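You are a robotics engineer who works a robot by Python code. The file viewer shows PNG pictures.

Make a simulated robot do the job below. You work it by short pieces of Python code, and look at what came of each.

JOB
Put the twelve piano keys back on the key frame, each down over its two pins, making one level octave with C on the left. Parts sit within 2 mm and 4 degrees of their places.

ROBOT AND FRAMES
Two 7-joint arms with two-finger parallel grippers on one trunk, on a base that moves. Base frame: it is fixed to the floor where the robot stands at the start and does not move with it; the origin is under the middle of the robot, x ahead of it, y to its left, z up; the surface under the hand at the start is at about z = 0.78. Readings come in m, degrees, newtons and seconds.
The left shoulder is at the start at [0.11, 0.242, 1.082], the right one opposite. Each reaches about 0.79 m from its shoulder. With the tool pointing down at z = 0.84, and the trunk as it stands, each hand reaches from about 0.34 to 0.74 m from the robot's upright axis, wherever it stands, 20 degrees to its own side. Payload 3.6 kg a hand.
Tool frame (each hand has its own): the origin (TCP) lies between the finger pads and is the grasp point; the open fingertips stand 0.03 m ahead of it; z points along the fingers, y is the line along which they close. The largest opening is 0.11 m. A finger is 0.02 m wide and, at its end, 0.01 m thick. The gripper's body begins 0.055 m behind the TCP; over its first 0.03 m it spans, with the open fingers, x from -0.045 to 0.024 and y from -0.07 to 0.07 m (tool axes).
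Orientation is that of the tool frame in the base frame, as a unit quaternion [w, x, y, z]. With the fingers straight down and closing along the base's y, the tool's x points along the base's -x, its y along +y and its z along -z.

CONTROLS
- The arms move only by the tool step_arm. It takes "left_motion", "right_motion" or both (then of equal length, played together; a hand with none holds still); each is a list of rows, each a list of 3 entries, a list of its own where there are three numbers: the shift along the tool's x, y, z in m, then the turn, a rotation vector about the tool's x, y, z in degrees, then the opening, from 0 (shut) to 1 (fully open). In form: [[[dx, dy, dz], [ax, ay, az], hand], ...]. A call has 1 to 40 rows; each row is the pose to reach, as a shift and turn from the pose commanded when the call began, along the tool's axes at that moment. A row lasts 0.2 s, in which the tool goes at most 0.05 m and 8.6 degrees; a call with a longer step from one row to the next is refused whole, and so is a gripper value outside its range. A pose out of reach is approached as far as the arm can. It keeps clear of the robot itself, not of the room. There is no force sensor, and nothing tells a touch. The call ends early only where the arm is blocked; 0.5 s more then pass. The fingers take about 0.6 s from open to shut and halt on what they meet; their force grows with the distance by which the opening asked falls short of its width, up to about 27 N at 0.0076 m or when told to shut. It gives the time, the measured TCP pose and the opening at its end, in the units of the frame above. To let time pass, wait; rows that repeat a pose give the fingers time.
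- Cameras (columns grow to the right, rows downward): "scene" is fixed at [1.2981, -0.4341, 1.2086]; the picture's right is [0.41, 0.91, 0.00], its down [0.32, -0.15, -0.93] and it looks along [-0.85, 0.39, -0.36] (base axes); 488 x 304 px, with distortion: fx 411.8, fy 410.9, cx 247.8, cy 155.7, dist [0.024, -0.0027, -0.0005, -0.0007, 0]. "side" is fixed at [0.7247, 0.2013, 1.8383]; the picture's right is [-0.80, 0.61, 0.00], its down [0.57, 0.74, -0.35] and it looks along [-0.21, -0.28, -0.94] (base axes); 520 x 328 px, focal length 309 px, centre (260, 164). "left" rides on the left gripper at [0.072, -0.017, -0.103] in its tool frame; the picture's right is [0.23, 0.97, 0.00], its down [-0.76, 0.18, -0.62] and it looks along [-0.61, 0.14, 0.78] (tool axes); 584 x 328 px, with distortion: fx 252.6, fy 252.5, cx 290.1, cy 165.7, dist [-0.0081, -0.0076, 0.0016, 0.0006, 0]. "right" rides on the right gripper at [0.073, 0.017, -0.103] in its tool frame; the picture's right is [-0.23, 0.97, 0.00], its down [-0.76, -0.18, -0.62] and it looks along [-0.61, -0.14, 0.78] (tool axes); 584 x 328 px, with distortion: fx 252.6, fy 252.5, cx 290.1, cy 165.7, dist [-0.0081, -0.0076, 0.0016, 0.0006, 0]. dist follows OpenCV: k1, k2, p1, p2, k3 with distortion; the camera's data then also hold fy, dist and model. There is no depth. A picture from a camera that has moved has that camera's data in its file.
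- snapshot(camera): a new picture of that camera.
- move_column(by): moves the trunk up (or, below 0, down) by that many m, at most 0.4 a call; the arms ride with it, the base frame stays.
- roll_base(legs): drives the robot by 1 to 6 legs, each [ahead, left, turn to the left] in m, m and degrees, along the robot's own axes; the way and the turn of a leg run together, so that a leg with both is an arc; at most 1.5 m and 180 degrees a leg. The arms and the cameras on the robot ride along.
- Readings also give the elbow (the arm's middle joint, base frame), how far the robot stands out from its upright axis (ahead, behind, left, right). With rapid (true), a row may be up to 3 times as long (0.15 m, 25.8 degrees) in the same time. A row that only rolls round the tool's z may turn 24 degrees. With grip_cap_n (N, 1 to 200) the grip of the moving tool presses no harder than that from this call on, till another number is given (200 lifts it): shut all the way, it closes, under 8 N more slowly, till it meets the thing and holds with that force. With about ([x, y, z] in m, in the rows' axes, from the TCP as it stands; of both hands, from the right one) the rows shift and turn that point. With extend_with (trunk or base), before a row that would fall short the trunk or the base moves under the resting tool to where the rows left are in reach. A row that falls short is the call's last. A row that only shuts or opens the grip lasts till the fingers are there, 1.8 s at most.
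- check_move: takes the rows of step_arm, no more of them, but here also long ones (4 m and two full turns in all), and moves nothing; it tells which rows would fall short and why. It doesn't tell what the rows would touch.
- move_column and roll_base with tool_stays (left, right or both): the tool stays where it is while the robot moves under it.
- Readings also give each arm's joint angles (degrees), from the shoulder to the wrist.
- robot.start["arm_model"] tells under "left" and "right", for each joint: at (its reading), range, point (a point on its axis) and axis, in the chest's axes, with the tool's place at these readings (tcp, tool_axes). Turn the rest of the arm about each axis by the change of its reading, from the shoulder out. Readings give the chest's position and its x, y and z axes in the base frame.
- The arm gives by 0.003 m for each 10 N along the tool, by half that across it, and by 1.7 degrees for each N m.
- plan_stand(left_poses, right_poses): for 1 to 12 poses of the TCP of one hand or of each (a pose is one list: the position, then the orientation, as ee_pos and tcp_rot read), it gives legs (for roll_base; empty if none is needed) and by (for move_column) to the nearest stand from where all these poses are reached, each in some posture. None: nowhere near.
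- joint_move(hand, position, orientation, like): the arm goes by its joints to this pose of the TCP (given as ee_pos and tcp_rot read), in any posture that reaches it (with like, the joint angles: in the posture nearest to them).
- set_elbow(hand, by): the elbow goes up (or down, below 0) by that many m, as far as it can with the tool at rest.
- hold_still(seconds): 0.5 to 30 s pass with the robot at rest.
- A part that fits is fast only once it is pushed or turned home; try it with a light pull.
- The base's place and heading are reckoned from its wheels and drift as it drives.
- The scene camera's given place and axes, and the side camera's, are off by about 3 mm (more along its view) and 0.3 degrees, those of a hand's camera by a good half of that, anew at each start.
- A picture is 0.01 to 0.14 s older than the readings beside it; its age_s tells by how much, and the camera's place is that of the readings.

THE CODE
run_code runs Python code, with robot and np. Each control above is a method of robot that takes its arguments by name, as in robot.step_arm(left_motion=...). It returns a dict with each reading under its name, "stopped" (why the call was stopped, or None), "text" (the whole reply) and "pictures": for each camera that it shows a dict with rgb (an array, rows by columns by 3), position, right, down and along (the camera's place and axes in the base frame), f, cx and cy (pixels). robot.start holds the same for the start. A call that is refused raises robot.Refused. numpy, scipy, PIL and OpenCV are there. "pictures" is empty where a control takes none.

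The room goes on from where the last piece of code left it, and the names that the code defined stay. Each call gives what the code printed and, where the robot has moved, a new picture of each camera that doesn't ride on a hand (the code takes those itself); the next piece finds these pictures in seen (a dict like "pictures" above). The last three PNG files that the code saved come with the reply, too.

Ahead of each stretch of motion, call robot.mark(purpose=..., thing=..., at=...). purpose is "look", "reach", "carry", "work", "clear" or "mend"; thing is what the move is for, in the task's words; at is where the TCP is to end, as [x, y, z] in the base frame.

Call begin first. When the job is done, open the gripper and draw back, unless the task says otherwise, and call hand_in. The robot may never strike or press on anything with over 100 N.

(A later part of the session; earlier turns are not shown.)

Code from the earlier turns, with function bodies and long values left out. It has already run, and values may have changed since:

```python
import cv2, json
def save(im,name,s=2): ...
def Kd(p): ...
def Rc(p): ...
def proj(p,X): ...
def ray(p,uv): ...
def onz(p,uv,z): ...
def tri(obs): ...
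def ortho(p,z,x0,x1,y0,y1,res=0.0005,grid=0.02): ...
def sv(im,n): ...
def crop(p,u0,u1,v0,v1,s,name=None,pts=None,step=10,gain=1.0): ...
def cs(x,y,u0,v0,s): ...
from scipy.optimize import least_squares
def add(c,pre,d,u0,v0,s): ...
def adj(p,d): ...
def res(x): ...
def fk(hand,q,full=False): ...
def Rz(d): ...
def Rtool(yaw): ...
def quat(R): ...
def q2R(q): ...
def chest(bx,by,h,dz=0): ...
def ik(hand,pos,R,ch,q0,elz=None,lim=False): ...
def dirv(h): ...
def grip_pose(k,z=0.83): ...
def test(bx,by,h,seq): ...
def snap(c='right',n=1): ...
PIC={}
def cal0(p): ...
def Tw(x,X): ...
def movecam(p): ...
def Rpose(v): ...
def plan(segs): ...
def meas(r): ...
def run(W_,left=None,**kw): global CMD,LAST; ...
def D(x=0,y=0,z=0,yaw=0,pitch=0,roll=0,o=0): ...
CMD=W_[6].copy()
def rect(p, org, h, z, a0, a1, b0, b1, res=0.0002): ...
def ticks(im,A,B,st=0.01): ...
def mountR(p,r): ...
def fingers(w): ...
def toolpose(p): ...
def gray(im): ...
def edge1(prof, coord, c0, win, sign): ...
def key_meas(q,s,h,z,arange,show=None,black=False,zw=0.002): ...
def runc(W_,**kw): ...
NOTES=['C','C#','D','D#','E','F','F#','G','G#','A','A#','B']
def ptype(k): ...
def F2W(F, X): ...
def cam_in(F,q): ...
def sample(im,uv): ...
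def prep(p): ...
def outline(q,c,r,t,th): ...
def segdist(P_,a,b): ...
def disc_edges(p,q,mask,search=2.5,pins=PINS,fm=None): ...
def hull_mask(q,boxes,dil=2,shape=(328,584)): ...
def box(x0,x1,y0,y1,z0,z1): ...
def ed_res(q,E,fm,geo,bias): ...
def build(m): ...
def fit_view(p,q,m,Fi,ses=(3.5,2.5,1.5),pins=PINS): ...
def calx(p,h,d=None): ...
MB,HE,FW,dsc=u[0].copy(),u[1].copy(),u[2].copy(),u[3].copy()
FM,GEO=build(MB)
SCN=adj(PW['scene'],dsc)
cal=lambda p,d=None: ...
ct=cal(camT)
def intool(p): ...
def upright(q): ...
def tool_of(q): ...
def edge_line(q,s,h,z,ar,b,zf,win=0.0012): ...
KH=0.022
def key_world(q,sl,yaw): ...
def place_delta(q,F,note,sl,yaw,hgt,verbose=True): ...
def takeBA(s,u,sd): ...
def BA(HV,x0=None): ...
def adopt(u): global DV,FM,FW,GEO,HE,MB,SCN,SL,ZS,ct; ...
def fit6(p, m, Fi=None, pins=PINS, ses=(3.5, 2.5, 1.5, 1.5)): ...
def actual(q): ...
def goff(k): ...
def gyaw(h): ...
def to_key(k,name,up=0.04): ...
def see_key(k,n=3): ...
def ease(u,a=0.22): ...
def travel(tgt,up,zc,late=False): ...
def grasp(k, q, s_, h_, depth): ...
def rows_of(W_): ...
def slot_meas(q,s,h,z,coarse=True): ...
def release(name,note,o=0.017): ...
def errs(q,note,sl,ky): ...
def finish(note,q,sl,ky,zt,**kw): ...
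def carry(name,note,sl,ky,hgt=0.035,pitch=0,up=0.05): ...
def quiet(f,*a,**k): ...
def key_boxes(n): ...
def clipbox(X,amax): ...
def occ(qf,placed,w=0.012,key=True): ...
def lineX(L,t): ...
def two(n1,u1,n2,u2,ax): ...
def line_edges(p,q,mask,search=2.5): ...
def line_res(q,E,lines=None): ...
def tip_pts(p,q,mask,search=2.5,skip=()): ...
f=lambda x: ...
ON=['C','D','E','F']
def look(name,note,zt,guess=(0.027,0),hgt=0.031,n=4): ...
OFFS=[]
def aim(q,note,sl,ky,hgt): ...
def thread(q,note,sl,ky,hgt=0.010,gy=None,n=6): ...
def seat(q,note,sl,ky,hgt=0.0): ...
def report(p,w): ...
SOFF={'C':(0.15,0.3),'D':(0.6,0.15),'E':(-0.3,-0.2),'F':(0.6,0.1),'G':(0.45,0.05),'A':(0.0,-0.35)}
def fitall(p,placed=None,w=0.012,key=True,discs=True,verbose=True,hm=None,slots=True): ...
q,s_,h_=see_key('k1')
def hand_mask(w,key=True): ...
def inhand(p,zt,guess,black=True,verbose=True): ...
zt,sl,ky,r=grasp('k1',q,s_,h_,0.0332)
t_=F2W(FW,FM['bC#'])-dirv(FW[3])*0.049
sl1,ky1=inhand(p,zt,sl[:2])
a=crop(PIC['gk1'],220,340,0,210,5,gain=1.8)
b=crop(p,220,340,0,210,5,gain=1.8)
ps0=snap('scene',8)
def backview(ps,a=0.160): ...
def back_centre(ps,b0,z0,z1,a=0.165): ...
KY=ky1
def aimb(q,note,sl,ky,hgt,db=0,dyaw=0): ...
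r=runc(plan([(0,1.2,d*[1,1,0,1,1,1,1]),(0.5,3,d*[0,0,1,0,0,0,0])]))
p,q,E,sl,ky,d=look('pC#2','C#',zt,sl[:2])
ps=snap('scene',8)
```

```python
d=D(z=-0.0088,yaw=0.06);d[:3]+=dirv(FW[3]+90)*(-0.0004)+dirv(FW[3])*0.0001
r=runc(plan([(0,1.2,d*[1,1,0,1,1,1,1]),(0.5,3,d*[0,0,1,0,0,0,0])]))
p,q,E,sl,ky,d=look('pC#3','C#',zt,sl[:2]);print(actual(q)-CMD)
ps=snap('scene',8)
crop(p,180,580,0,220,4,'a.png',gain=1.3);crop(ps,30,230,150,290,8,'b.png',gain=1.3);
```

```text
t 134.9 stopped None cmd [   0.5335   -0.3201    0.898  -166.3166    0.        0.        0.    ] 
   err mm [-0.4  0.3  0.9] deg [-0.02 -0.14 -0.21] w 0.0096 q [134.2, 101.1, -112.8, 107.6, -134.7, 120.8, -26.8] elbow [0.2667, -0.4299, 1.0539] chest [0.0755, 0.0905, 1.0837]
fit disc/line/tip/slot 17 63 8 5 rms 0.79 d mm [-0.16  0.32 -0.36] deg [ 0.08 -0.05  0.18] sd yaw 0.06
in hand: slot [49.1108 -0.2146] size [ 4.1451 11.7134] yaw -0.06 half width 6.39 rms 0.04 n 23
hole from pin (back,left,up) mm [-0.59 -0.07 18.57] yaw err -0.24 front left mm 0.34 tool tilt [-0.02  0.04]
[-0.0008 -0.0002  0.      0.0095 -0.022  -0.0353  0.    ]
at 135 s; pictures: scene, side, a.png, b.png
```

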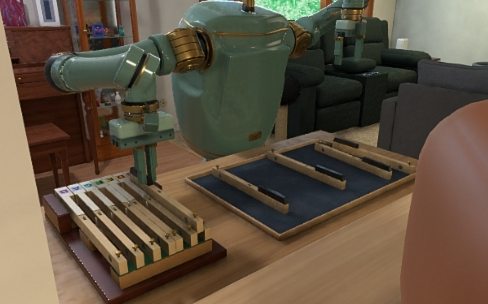

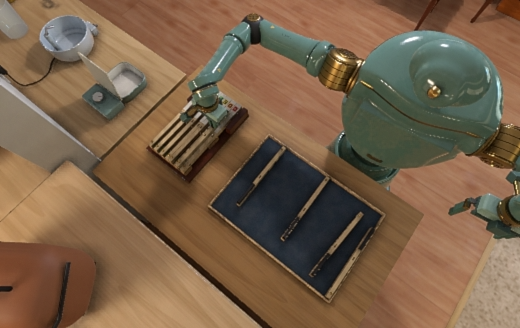

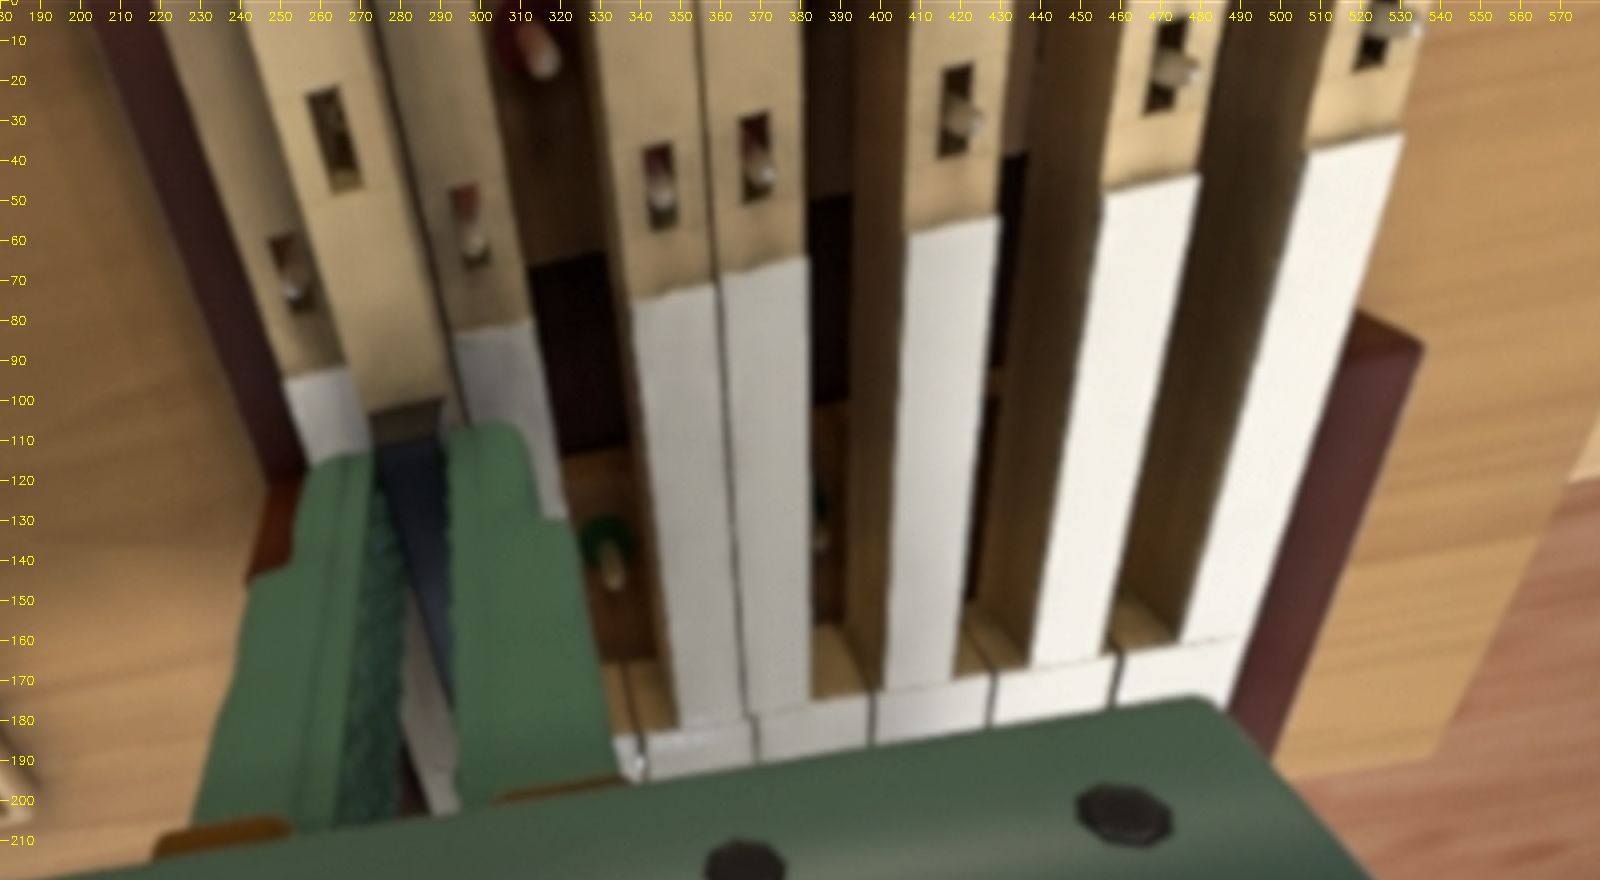

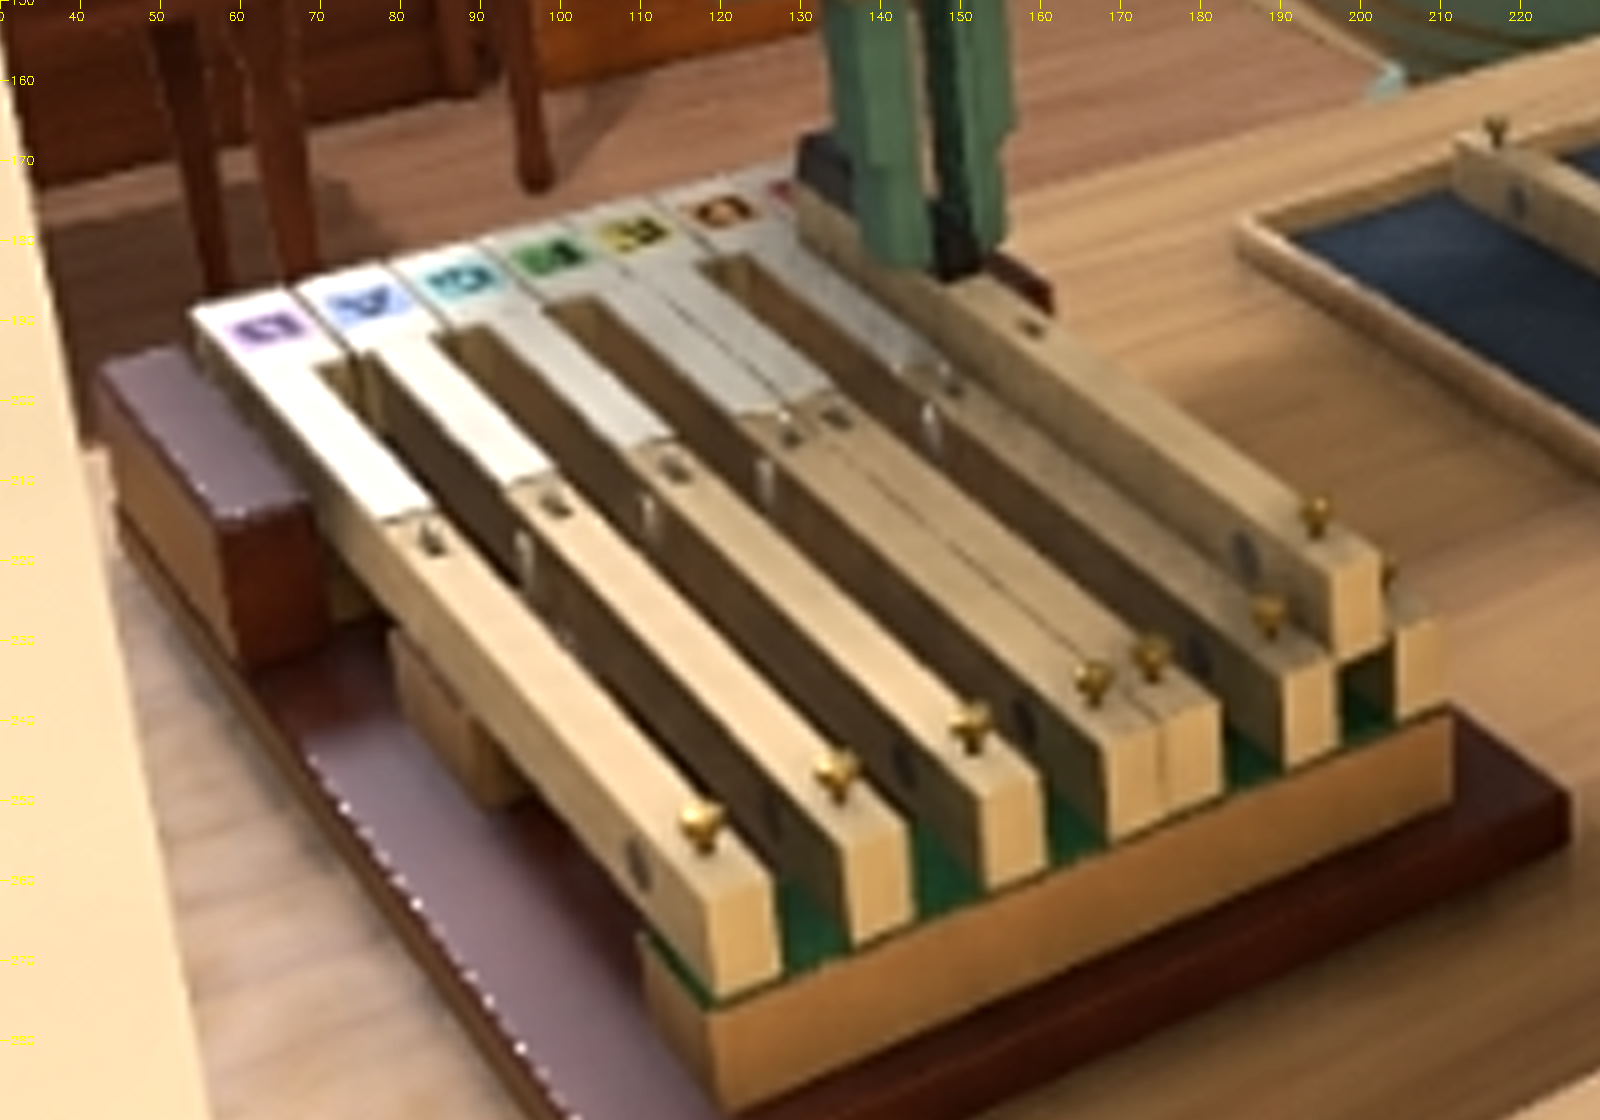

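```python
d=aimb(q,'C#',sl,0.1,0.0002,0.0001);print(d)
r=runc(plan([(0,1.2,d*[1,1,0,1,1,1,1]),(0.3,5,d*[0,0,1,0,0,0,0])]))
p,q,E,sl,ky,d=look('pC#4','C#',zt,sl[:2]);print(actual(q)-CMD)
ps=snap('scene',8)
crop(p,180,580,0,220,4,'a.png',gain=1.3);crop(ps,30,230,150,290,8,'b.png',gain=1.3);
```

```text
[ 0.0004  0.0001 -0.0182  0.0002  0.      0.      0.    ]
t 136.1 stopped None cmd [   0.5339   -0.32      0.8798 -166.3164    0.        0.        0.    ] 
   err mm [-0.8  1.1  1.3] deg [ 0.1   0.33 -0.15] w 0.0096 q [133.4, 101.5, -115.3, 107.9, -133.1, 115.5, -23.9] elbow [0.2637, -0.4298, 1.0501] chest [0.0756, 0.0906, 1.0836]
fit disc/line/tip/slot 17 65 7 6 rms 0.59 d mm [-0.53  0.7  -0.41] deg [-0.   -0.08  0.08] sd yaw 0.04
in hand: slot [49.1708 -0.193 ] size [ 4.3541 11.6427] yaw 0.21 half width 6.24 rms 0.03 n 24
hole from pin (back,left,up) mm [0.41 0.29 0.08] yaw err 0.08 front left mm 0.15 tool tilt [0.29 0.23]
[-0.0007  0.0003 -0.0006  0.0635  0.2904 -0.2288  0.    ]
at 136 s; pictures: scene, side, a.png, b.png
```

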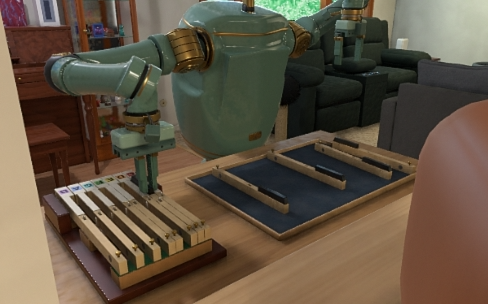

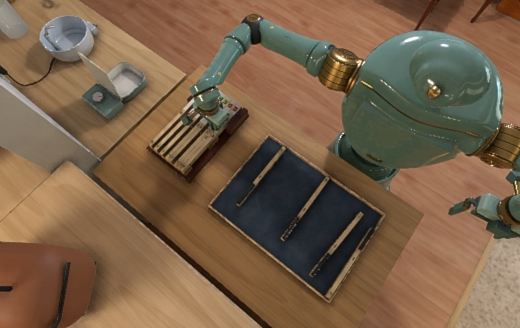

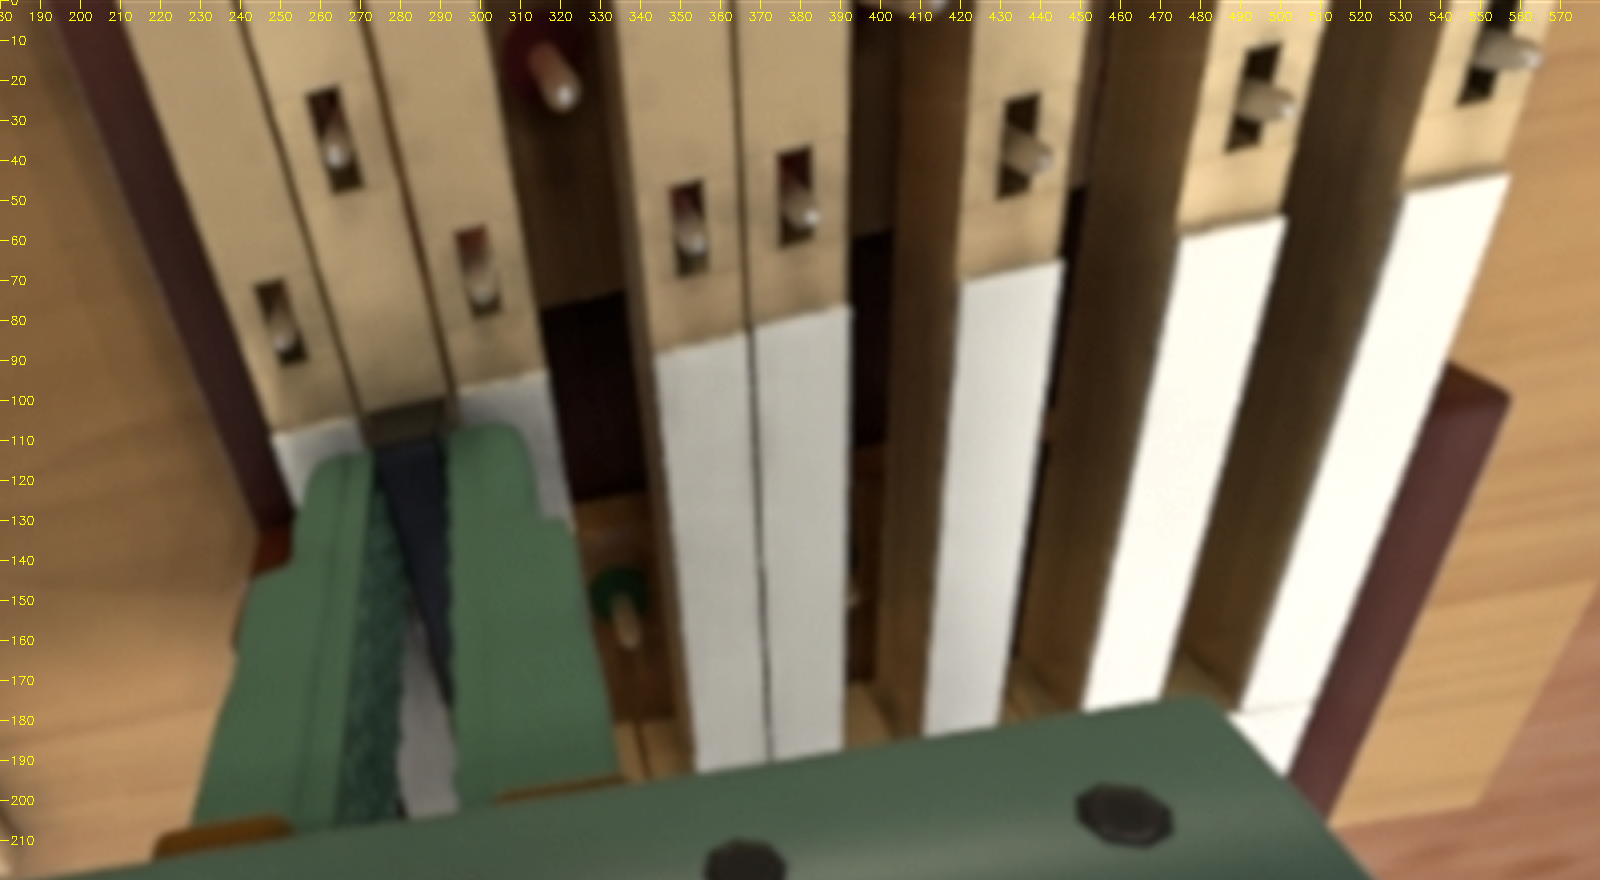

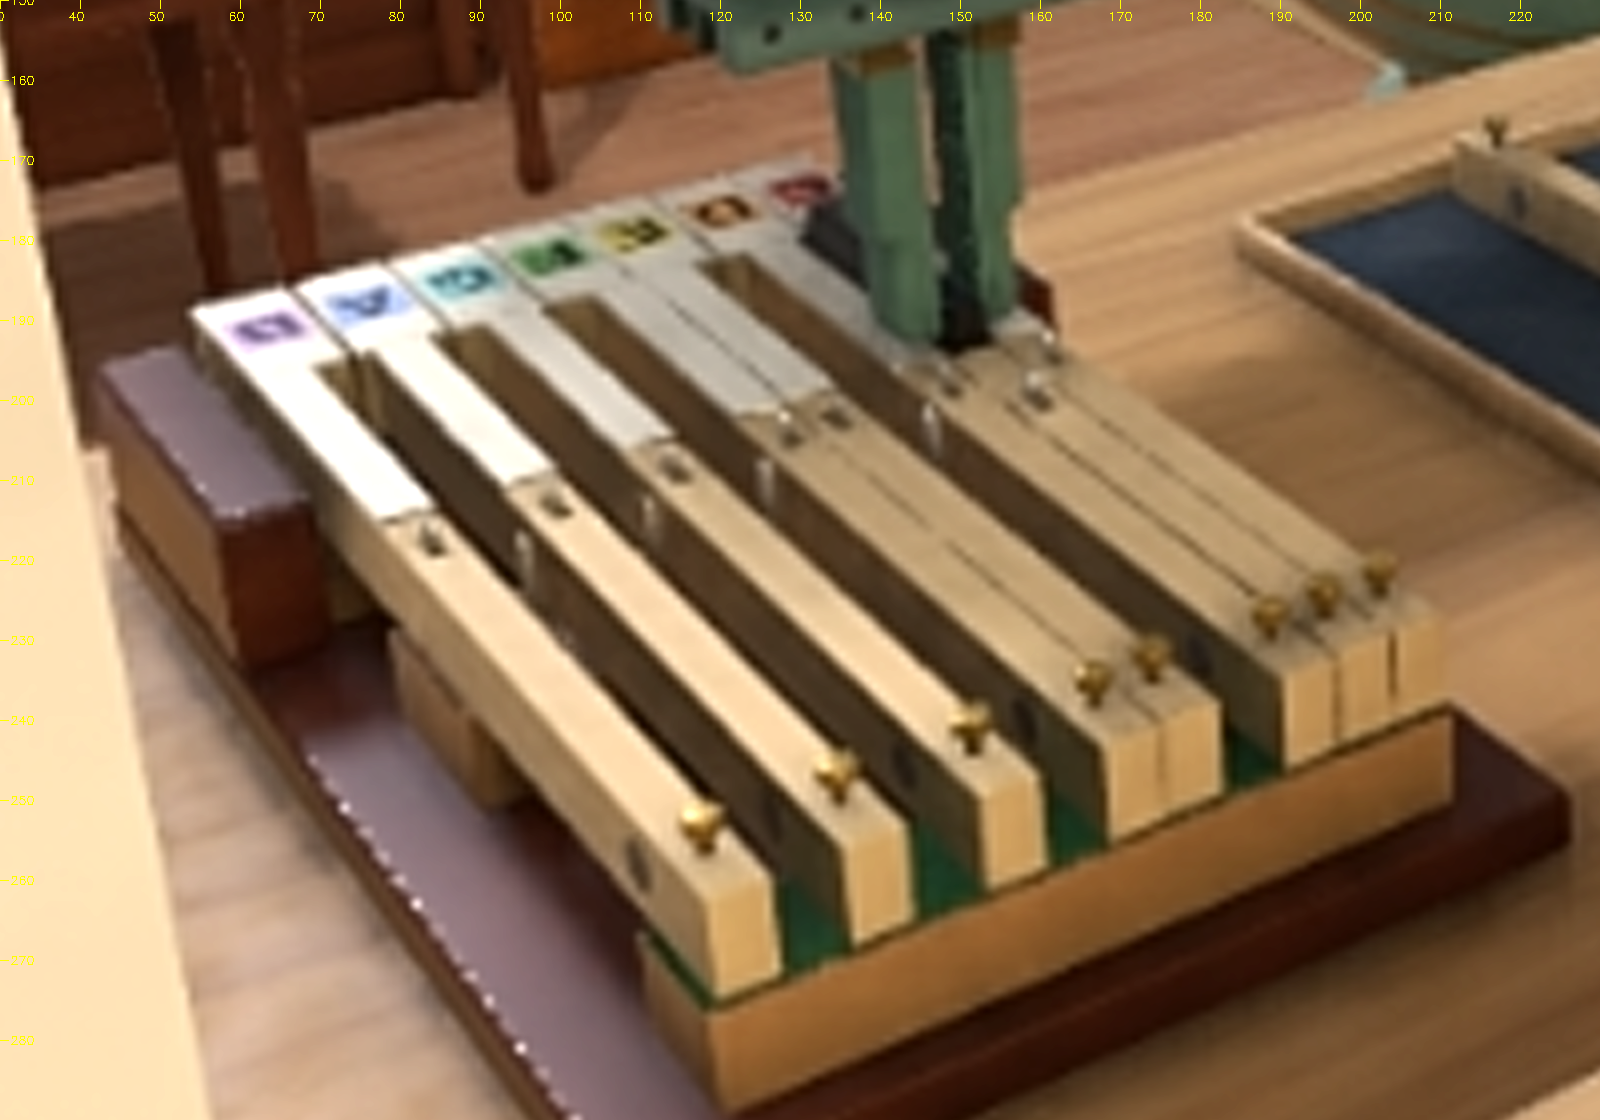

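```python
def report(p,w,upd=()):
    q,E=fitall(p,w=w,verbose=False,key=False);qf=cam_in(FW,q);o={}
    for n in ON:
        uv=proj(qf,FM['b'+n]+[0,0,KH])
        if 12<uv[0]<570 and 16<uv[1]<175 and not hand_mask(w,False)[int(uv[1]),int(uv[0])]:
            s1,sz=slot_meas(qf,FM['b'+n][:2],0,KH,False);o[n]=np.round((s1-FM['b'+n][:2])*1e3,2).tolist()
    print('slots from pins',o)
    for n in upd:
        if n in o and np.abs(o[n]).max()<1: SOFF[n]=tuple(o[n])
p=release('black key','C#',0.016);ON.append('C#');report(p,0.016,['C#'])
r=to_key('k2','black key',0.035)
q,s_,h_=see_key('k2')
```

```text
t 136.7 stopped None cmd [   0.5339   -0.32      0.8798 -166.3164    0.        0.        0.016 ] 
   err mm [-1.1  0.5 -0.8] deg [ 0.1  -0.33  0.15] w 0.0155 q [133.3, 101.2, -115.5, 107.4, -132.6, 115.6, -24.1] elbow [0.265, -0.4272, 1.0499] chest [0.0757, 0.0907, 1.0836]
slots from pins {'C': [0.17, 0.35], 'D': [0.57, 0.19], 'E': [-0.3, -0.2], 'F': [0.65, 0.08], 'G': [0.51, 0.29], 'A': [0.06, 0.04], 'C#': [0.32, 0.36]}
t 143.7 stopped None cmd [ 0.5628 -0.0722  0.872  13.9145  0.      0.      0.02  ] 
   err mm [ 0.8 -1.2 -0.6] deg [-0.25  0.24  0.09] w 0.0207 q [122.6, 62.2, -116.9, 110.4, -113.2, 92.3, -154.7] elbow [0.4256, -0.318, 1.1224] chest [0.0741, 0.0898, 1.089]
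slot [ 0.5157 -0.0849] size 4.11 x 11.73 stick width 13.40 centre off -0.27 h 193.87 rms 0.05 n 11
vs earlier [ 0.4 -1. ] -0.04
at 144 s; pictures: scene, side, a.png
```

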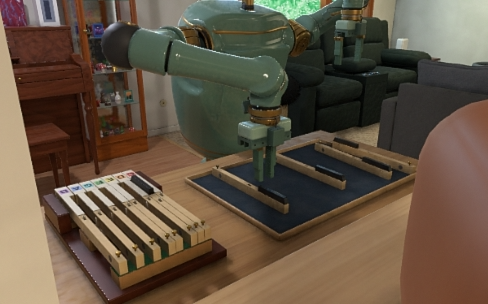

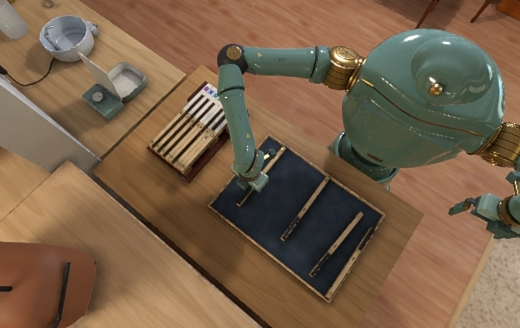

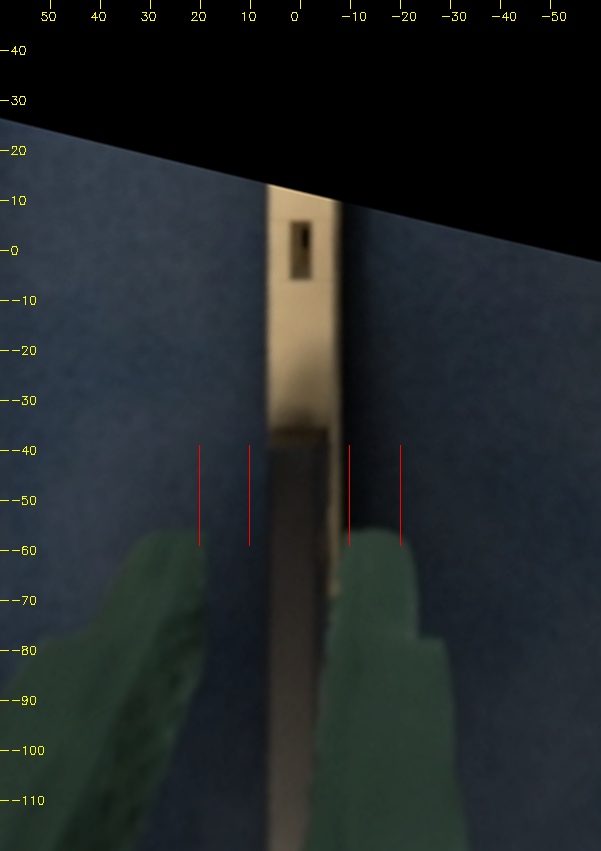

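```python
def gap(note):
    i=NOTES.index(note);L,R=NOTES[i-1],NOTES[i+1]
    bk=[WB[n] for n in(L,R)];sl_=[SOFF[n][1]*1e-3 for n in(L,R)]
    fr=[s+(s-b)*105/165 for s,b in zip(sl_,bk)]
    return np.mean(fr),np.mean(sl_),np.mean(bk),[(0.001+(x[0]-x[1])/2) for x in(fr,sl_,bk)]
WB={n:back_centre(ps0,FM['b'+n][1],0.004,0.016,0.165+SOFF[n][0]*1e-3)[0] for n in 'CDGAB'}
WB['E']=-0.0003;WB['F']=-0.0001
m_=np.mean(list(WB.values()));print({k:round(v*1e3,2) for k,v in WB.items()})
def bstate(note,q,sl,ky):
    e,ye=errs(q,note,sl,ky);ps=snap('scene',8)
    bc,wd=back_centre(ps,FM['b'+note][1],e[2]+0.005,e[2]+0.017,0.165+e[0])
    ys=np.degrees((bc-e[1])/0.145);g=gap(note)
    print('hole',np.round(e*1e3,2),'yaw hand %.2f scene %.2f'%(ye,ys),'back %.2f w %.1f'%(bc*1e3,wd*1e3),'gap centre f/m/b',np.round(np.array(g[:3])*1e3,2),'room',np.round(np.array(g[3])*1e3,2))
    return e,ye,ys,g,ps
zt,sl,ky,r=grasp('k2',q,s_,h_,0.0332)
assert 0.008<r['right_width']<0.011 and abs(sl[1])<0.001
KY=ky
r=carry('black key','D#',sl,KY,0.035)
p,q,E,sl,ky,d=look('pD#1','D#',zt,sl[:2]);print(actual(q)-CMD)
e,ye,ys,g,ps=bstate('D#',q,sl,KY)
crop(p,160,560,0,220,4,'a.png',pts=[e[2] for e in E],gain=1.3);sv(backview(ps,0.165),'b.png')
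```

```text
{'C': np.float64(0.23), 'D': np.float64(-0.04), 'G': np.float64(0.24), 'A': np.float64(-0.45), 'B': np.float64(0.29), 'E': -0.3, 'F': -0.1}
t 145.5 stopped None cmd [ 0.5615 -0.072   0.8408 14.1647  0.      0.      0.    ] 
   err mm [-0.8  0.5  0.1] deg [-0.14  0.36  0.07] w 0.0097 q [118.2, 61.8, -117.3, 110.3, -114.6, 87.9, -152.3] elbow [0.4247, -0.3169, 1.1121] chest [0.0741, 0.0898, 1.089]
z cmd/cam/read 0.8407896535836035 0.8407588189853666 0.8409 zt -0.033689292618201416 width 0.0097
in hand: slot [47.5969 -0.2204] size [ 4.2435 11.8774] yaw -0.06 half width 6.41 rms 0.03 n 25
t 152.4 stopped None cmd [   0.5418   -0.3468    0.9149 -166.1716    0.        0.        0.    ] 
   err mm [-0.2  1.3  0.2] deg [ 0.31 -0.36 -0.07] w 0.0097 q [135.4, 100.7, -110.5, 101.9, -137.7, 125.8, -35.8] elbow [0.269, -0.4297, 1.0548] chest [0.0762, 0.0906, 1.0829]
fit disc/line/tip/slot 11 58 8 7 rms 0.68 d mm [ 0.8   0.35 -1.04] deg [0.1  0.01 0.06] sd yaw 0.04
in hand: slot [47.5173 -0.1656] size [ 4.0856 11.8565] yaw -0.10 half width 6.31 rms 0.04 n 25
hole from pin (back,left,up) mm [ 0.67  0.15 34.4 ] yaw err 0.22 front left mm -0.24 tool tilt [-0.15  0.02]
[ 0.0004  0.0003 -0.001   0.3693 -0.1527 -0.0211  0.    ]
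hole [ 0.67  0.15 34.4 ] yaw hand 0.26 scene 0.19 back 0.64 w 12.3 gap centre f/m/b [ 0.07 -0.03 -0.17] room [1.2  1.18 1.13]
at 152 s; pictures: scene, side, a.png, b.png
```

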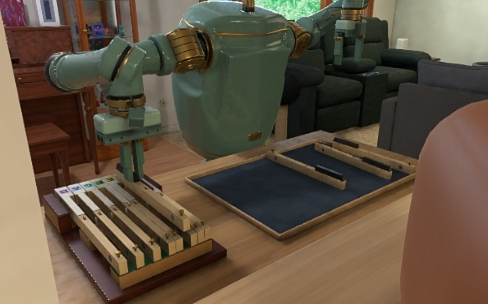

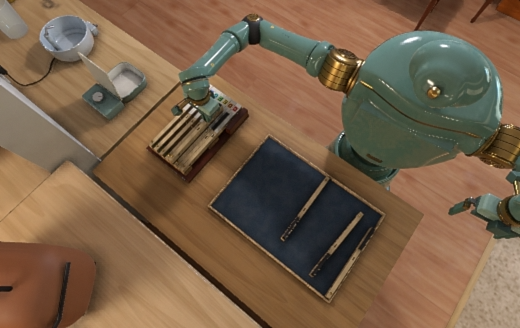

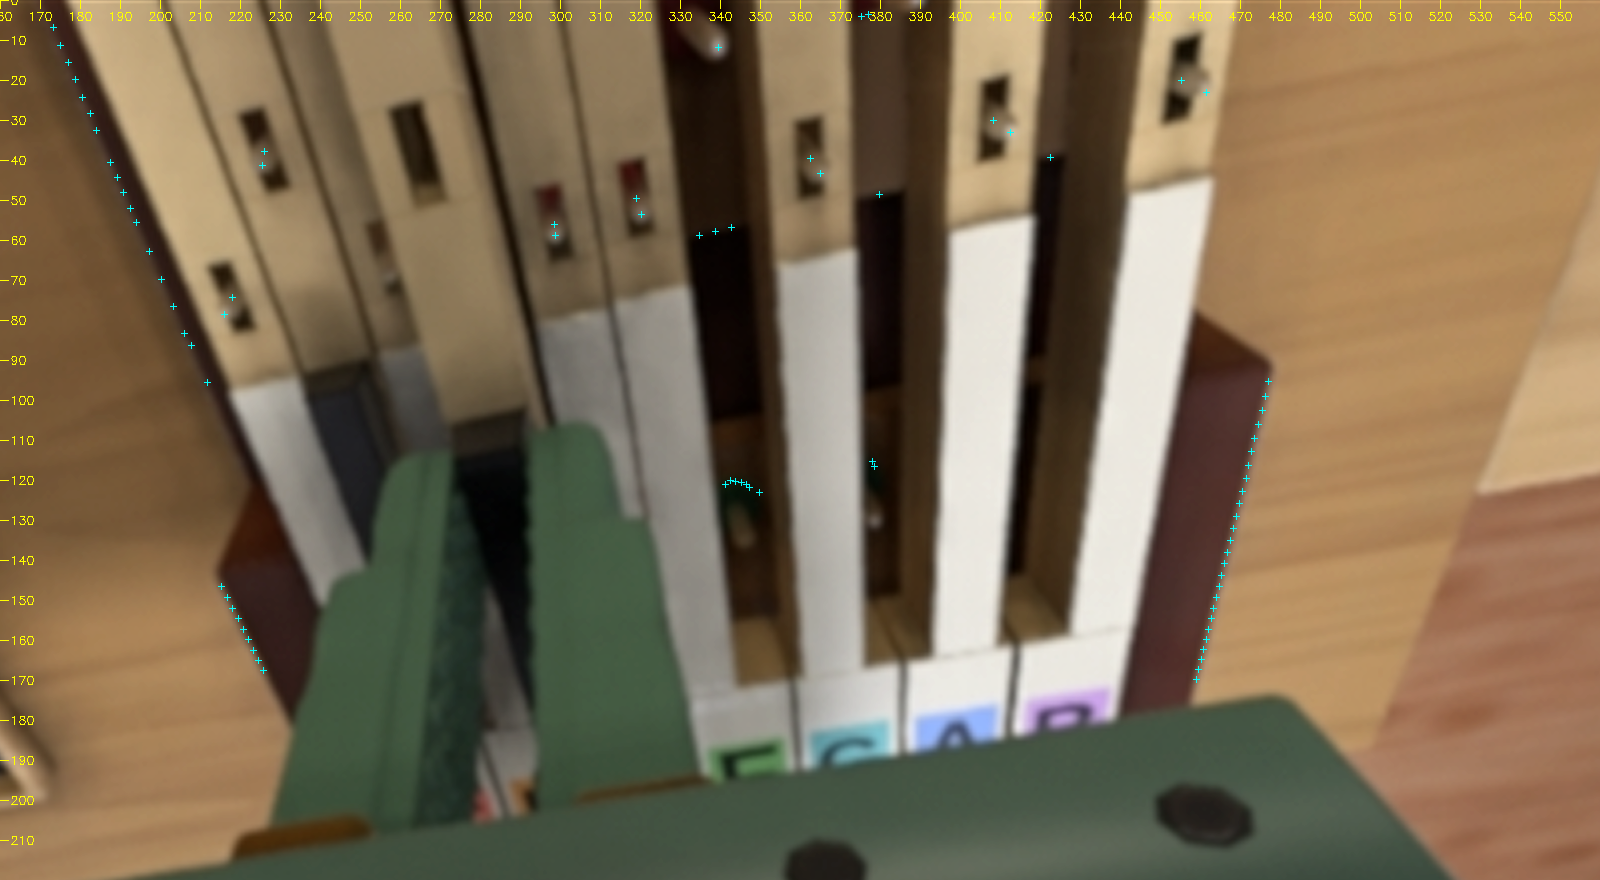

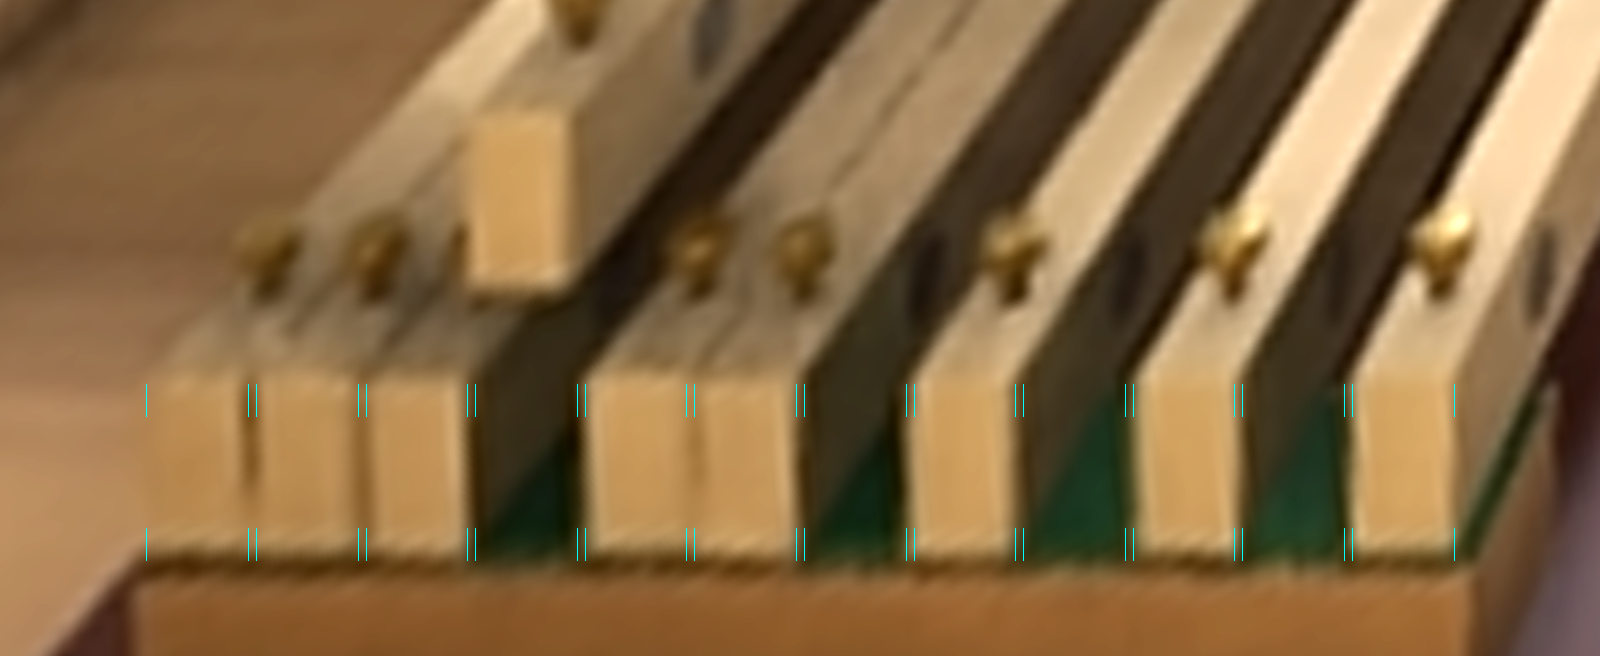

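```python
HOFF=D(-0.0003,0.0003,-0.0005,0.14)
def bthread(note,q,sl,KY,ye,ys,g):
    OFFS.clear();ky2=KY+0.4*(ys-ye);gy=np.degrees((g[2]-g[0])/0.27)
    d=aimb(q,note,sl,ky2,0.0268,0.5*g[1],gy)
    runc(plan([(0,1.2,d*[1,1,0,1,1,1,1]),(0.5,3,d*[0,0,1,0,0,0,0])]))
    p,q,E,sl,ky,d=look('p'+note+'2',note,sl[2],sl[:2]);print(actual(q)-CMD)
    e,ye,ys,g,ps=bstate(note,q,sl,KY);y=np.radians(0.6*ye+0.4*ys)
    off=np.array([e[1]-y*0.125-g[0],e[1]-g[1],e[1]+y*0.145-g[2]]);print('off gap centre f/m/b mm',np.round(off*1e3,2))
    return p,q,sl,e,ye,ys,g,ps,off
p,q,sl,e,ye,ys,g,ps,off=bthread('D#',q,sl,KY,ye,ys,g)
sv(backview(ps,0.165),'b.png')
```

```text
t 153.3 stopped None cmd [   0.5413   -0.3469    0.9072 -166.2713    0.        0.        0.    ] 
   err mm [ 0.4 -0.3  0.2] deg [-0.06 -0.24 -0.09] w 0.0097 q [140.0, 101.3, -115.4, 102.0, -138.7, 125.5, -35.3] elbow [0.2681, -0.4309, 1.0484] chest [0.0764, 0.0908, 1.0838]
fit disc/line/tip/slot 12 40 8 7 rms 0.74 d mm [-0.12  0.51  1.07] deg [ 0.07 -0.01  0.09] sd yaw 0.04
in hand: slot [47.5087 -0.1901] size [ 4.131  11.8388] yaw -0.07 half width 6.36 rms 0.07 n 25
hole from pin (back,left,up) mm [ 0.25 -0.25 27.26] yaw err -0.24 front left mm 0.17 tool tilt [-0.27  0.09]
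[ 0.0005  0.0004 -0.0003 -0.0245 -0.2655 -0.0898  0.    ]
hole [ 0.25 -0.25 27.26] yaw hand -0.23 scene -0.26 back -0.91 w 12.0 gap centre f/m/b [ 0.07 -0.03 -0.17] room [1.2  1.18 1.13]
off gap centre f/m/b mm [ 0.21 -0.23 -0.7 ]
at 153 s; pictures: scene, side, b.png
```

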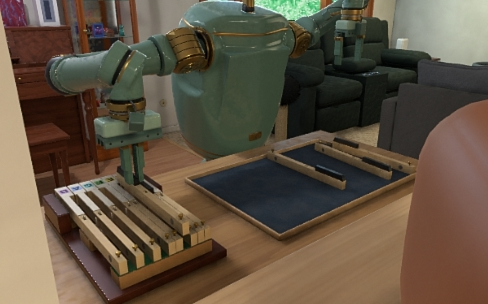

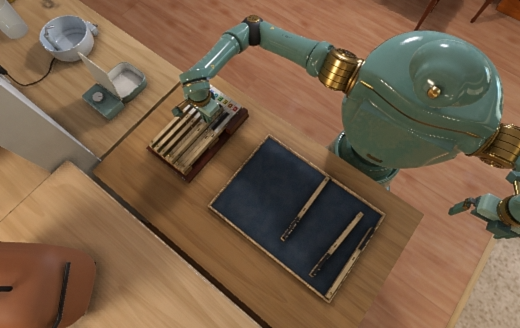

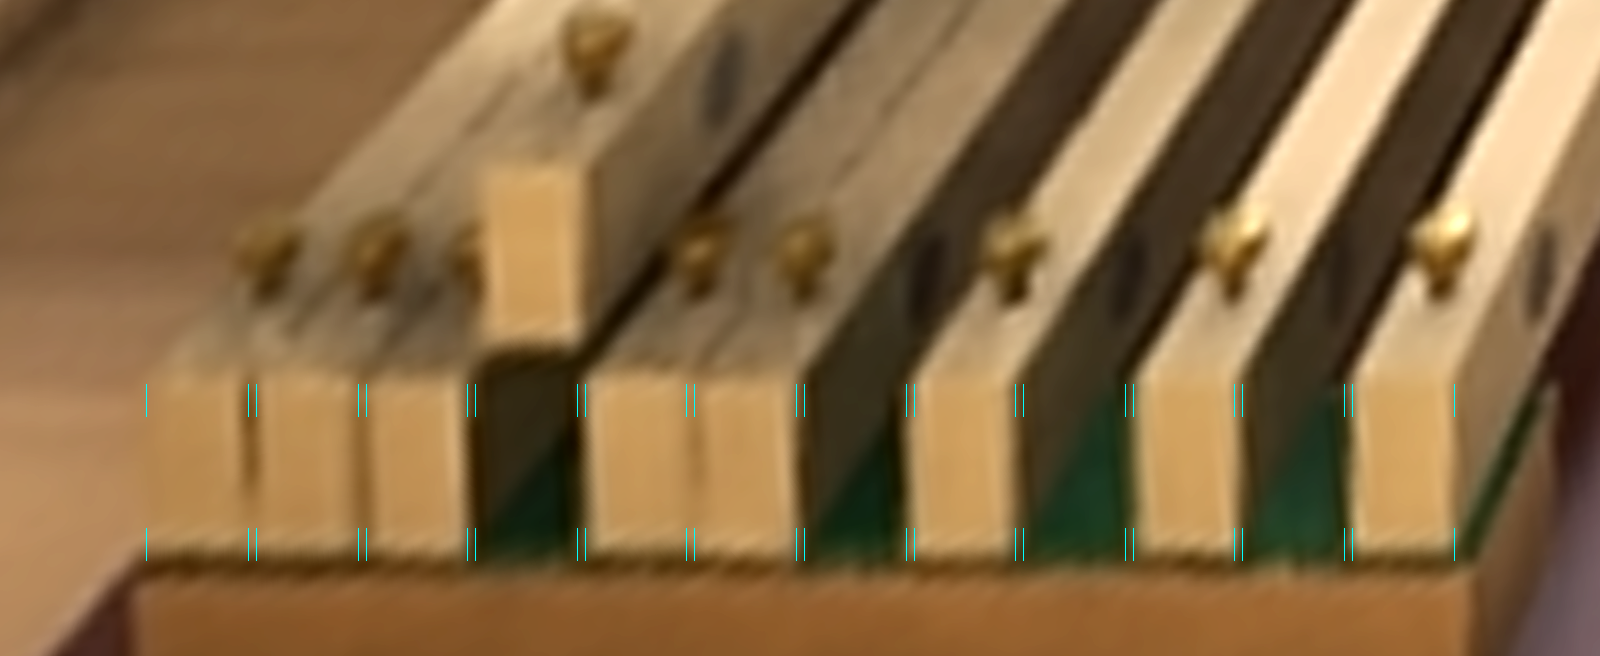

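```python
def bfinish(note,q,sl,KY,e,off):
    sl0=sl.copy()
    yo=np.degrees((off[2]-off[0])/0.27);dy=-0.35*yo
    d=D(z=0.018-e[2],yaw=dy);d[:3]+=dirv(FW[3]+90)*(-0.6*off[1]-np.radians(dy)*sl[0])+dirv(FW[3])*(-0.5*e[0])
    runc(plan([(0,1.2,d*[1,1,0,1,1,1,1]),(0.5,3,d*[0,0,1,0,0,0,0])]))
    p,q,E,sl,ky,d=look('p'+note+'3',note,sl[2],sl[:2]);print(actual(q)-CMD)
    e,ye=errs(q,note,sl,KY);ps=snap('scene',4)
    if np.abs(sl-sl0).max()>0.0003 or np.abs(e[:2]).max()>0.001 or abs(e[2]-0.018)>0.0015:
        print('CHECK');return p,q,sl,ps,False
    d=aimb(q,note,sl,KY,0.0002)
    runc(plan([(0,1.2,d*[1,1,0,1,1,1,1]),(0.3,5,d*[0,0,1,0,0,0,0])]))
    p,q,E,sl,ky,d=look('p'+note+'4',note,sl[2],sl[:2]);print(actual(q)-CMD)
    return p,q,sl,snap('scene',4),np.abs(sl-sl0).max()<0.0004
p,q,sl,ps,ok=bfinish('D#',q,sl,KY,e,off);print(ok)
crop(p,140,540,0,220,4,'a.png',gain=1.3);crop(ps,30,230,150,290,8,'b.png',gain=1.3);
```

```text
t 154.3 stopped None cmd [   0.5412   -0.3468    0.8979 -166.2035    0.        0.        0.    ] 
   err mm [-0.1  1.5  0.6] deg [-0.13 -0.47 -0.06] w 0.0097 q [139.8, 101.7, -116.8, 102.2, -137.6, 123.1, -33.8] elbow [0.268, -0.4296, 1.0449] chest [0.0764, 0.0908, 1.0838]
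fit disc/line/tip/slot 12 34 9 7 rms 0.68 d mm [ 0.44  0.75 -0.75] deg [ 0.05 -0.1   0.06] sd yaw 0.04
in hand: slot [47.5066 -0.1894] size [ 4.1534 11.8431] yaw -0.12 half width 6.36 rms 0.04 n 25
hole from pin (back,left,up) mm [-0.31  0.26 17.43] yaw err -0.31 front left mm 0.79 tool tilt [-0.33 -0.04]
[ 0.0001  0.0006 -0.0008 -0.1096 -0.3317  0.0385  0.    ]
t 155.6 stopped None cmd [   0.5417   -0.3471    0.8806 -166.1517    0.        0.        0.    ] 
   err mm [-0.5  0.5  2.2] deg [-0.07 -0.33  0.15] w 0.0097 q [139.4, 102.1, -119.1, 102.0, -135.8, 118.9, -31.9] elbow [0.2632, -0.4272, 1.045] chest [0.0762, 0.091, 1.0838]
fit disc/line/tip/slot 15 33 9 8 rms 0.67 d mm [ 0.94 -0.11 -0.09] deg [ 0.03 -0.1   0.05] sd yaw 0.03
in hand: slot [47.5721 -0.0818] size [ 4.3922 11.7374] yaw 0.07 half width 6.29 rms 0.03 n 25
hole from pin (back,left,up) mm [-0.15 -0.32  2.08] yaw err 0.04 front left mm -0.39 tool tilt [-0.23 -0.15]
[-0.0002 -0.      0.0011 -0.0025 -0.2338  0.1548  0.    ]
True
at 156 s; pictures: scene, side, a.png, b.png
```

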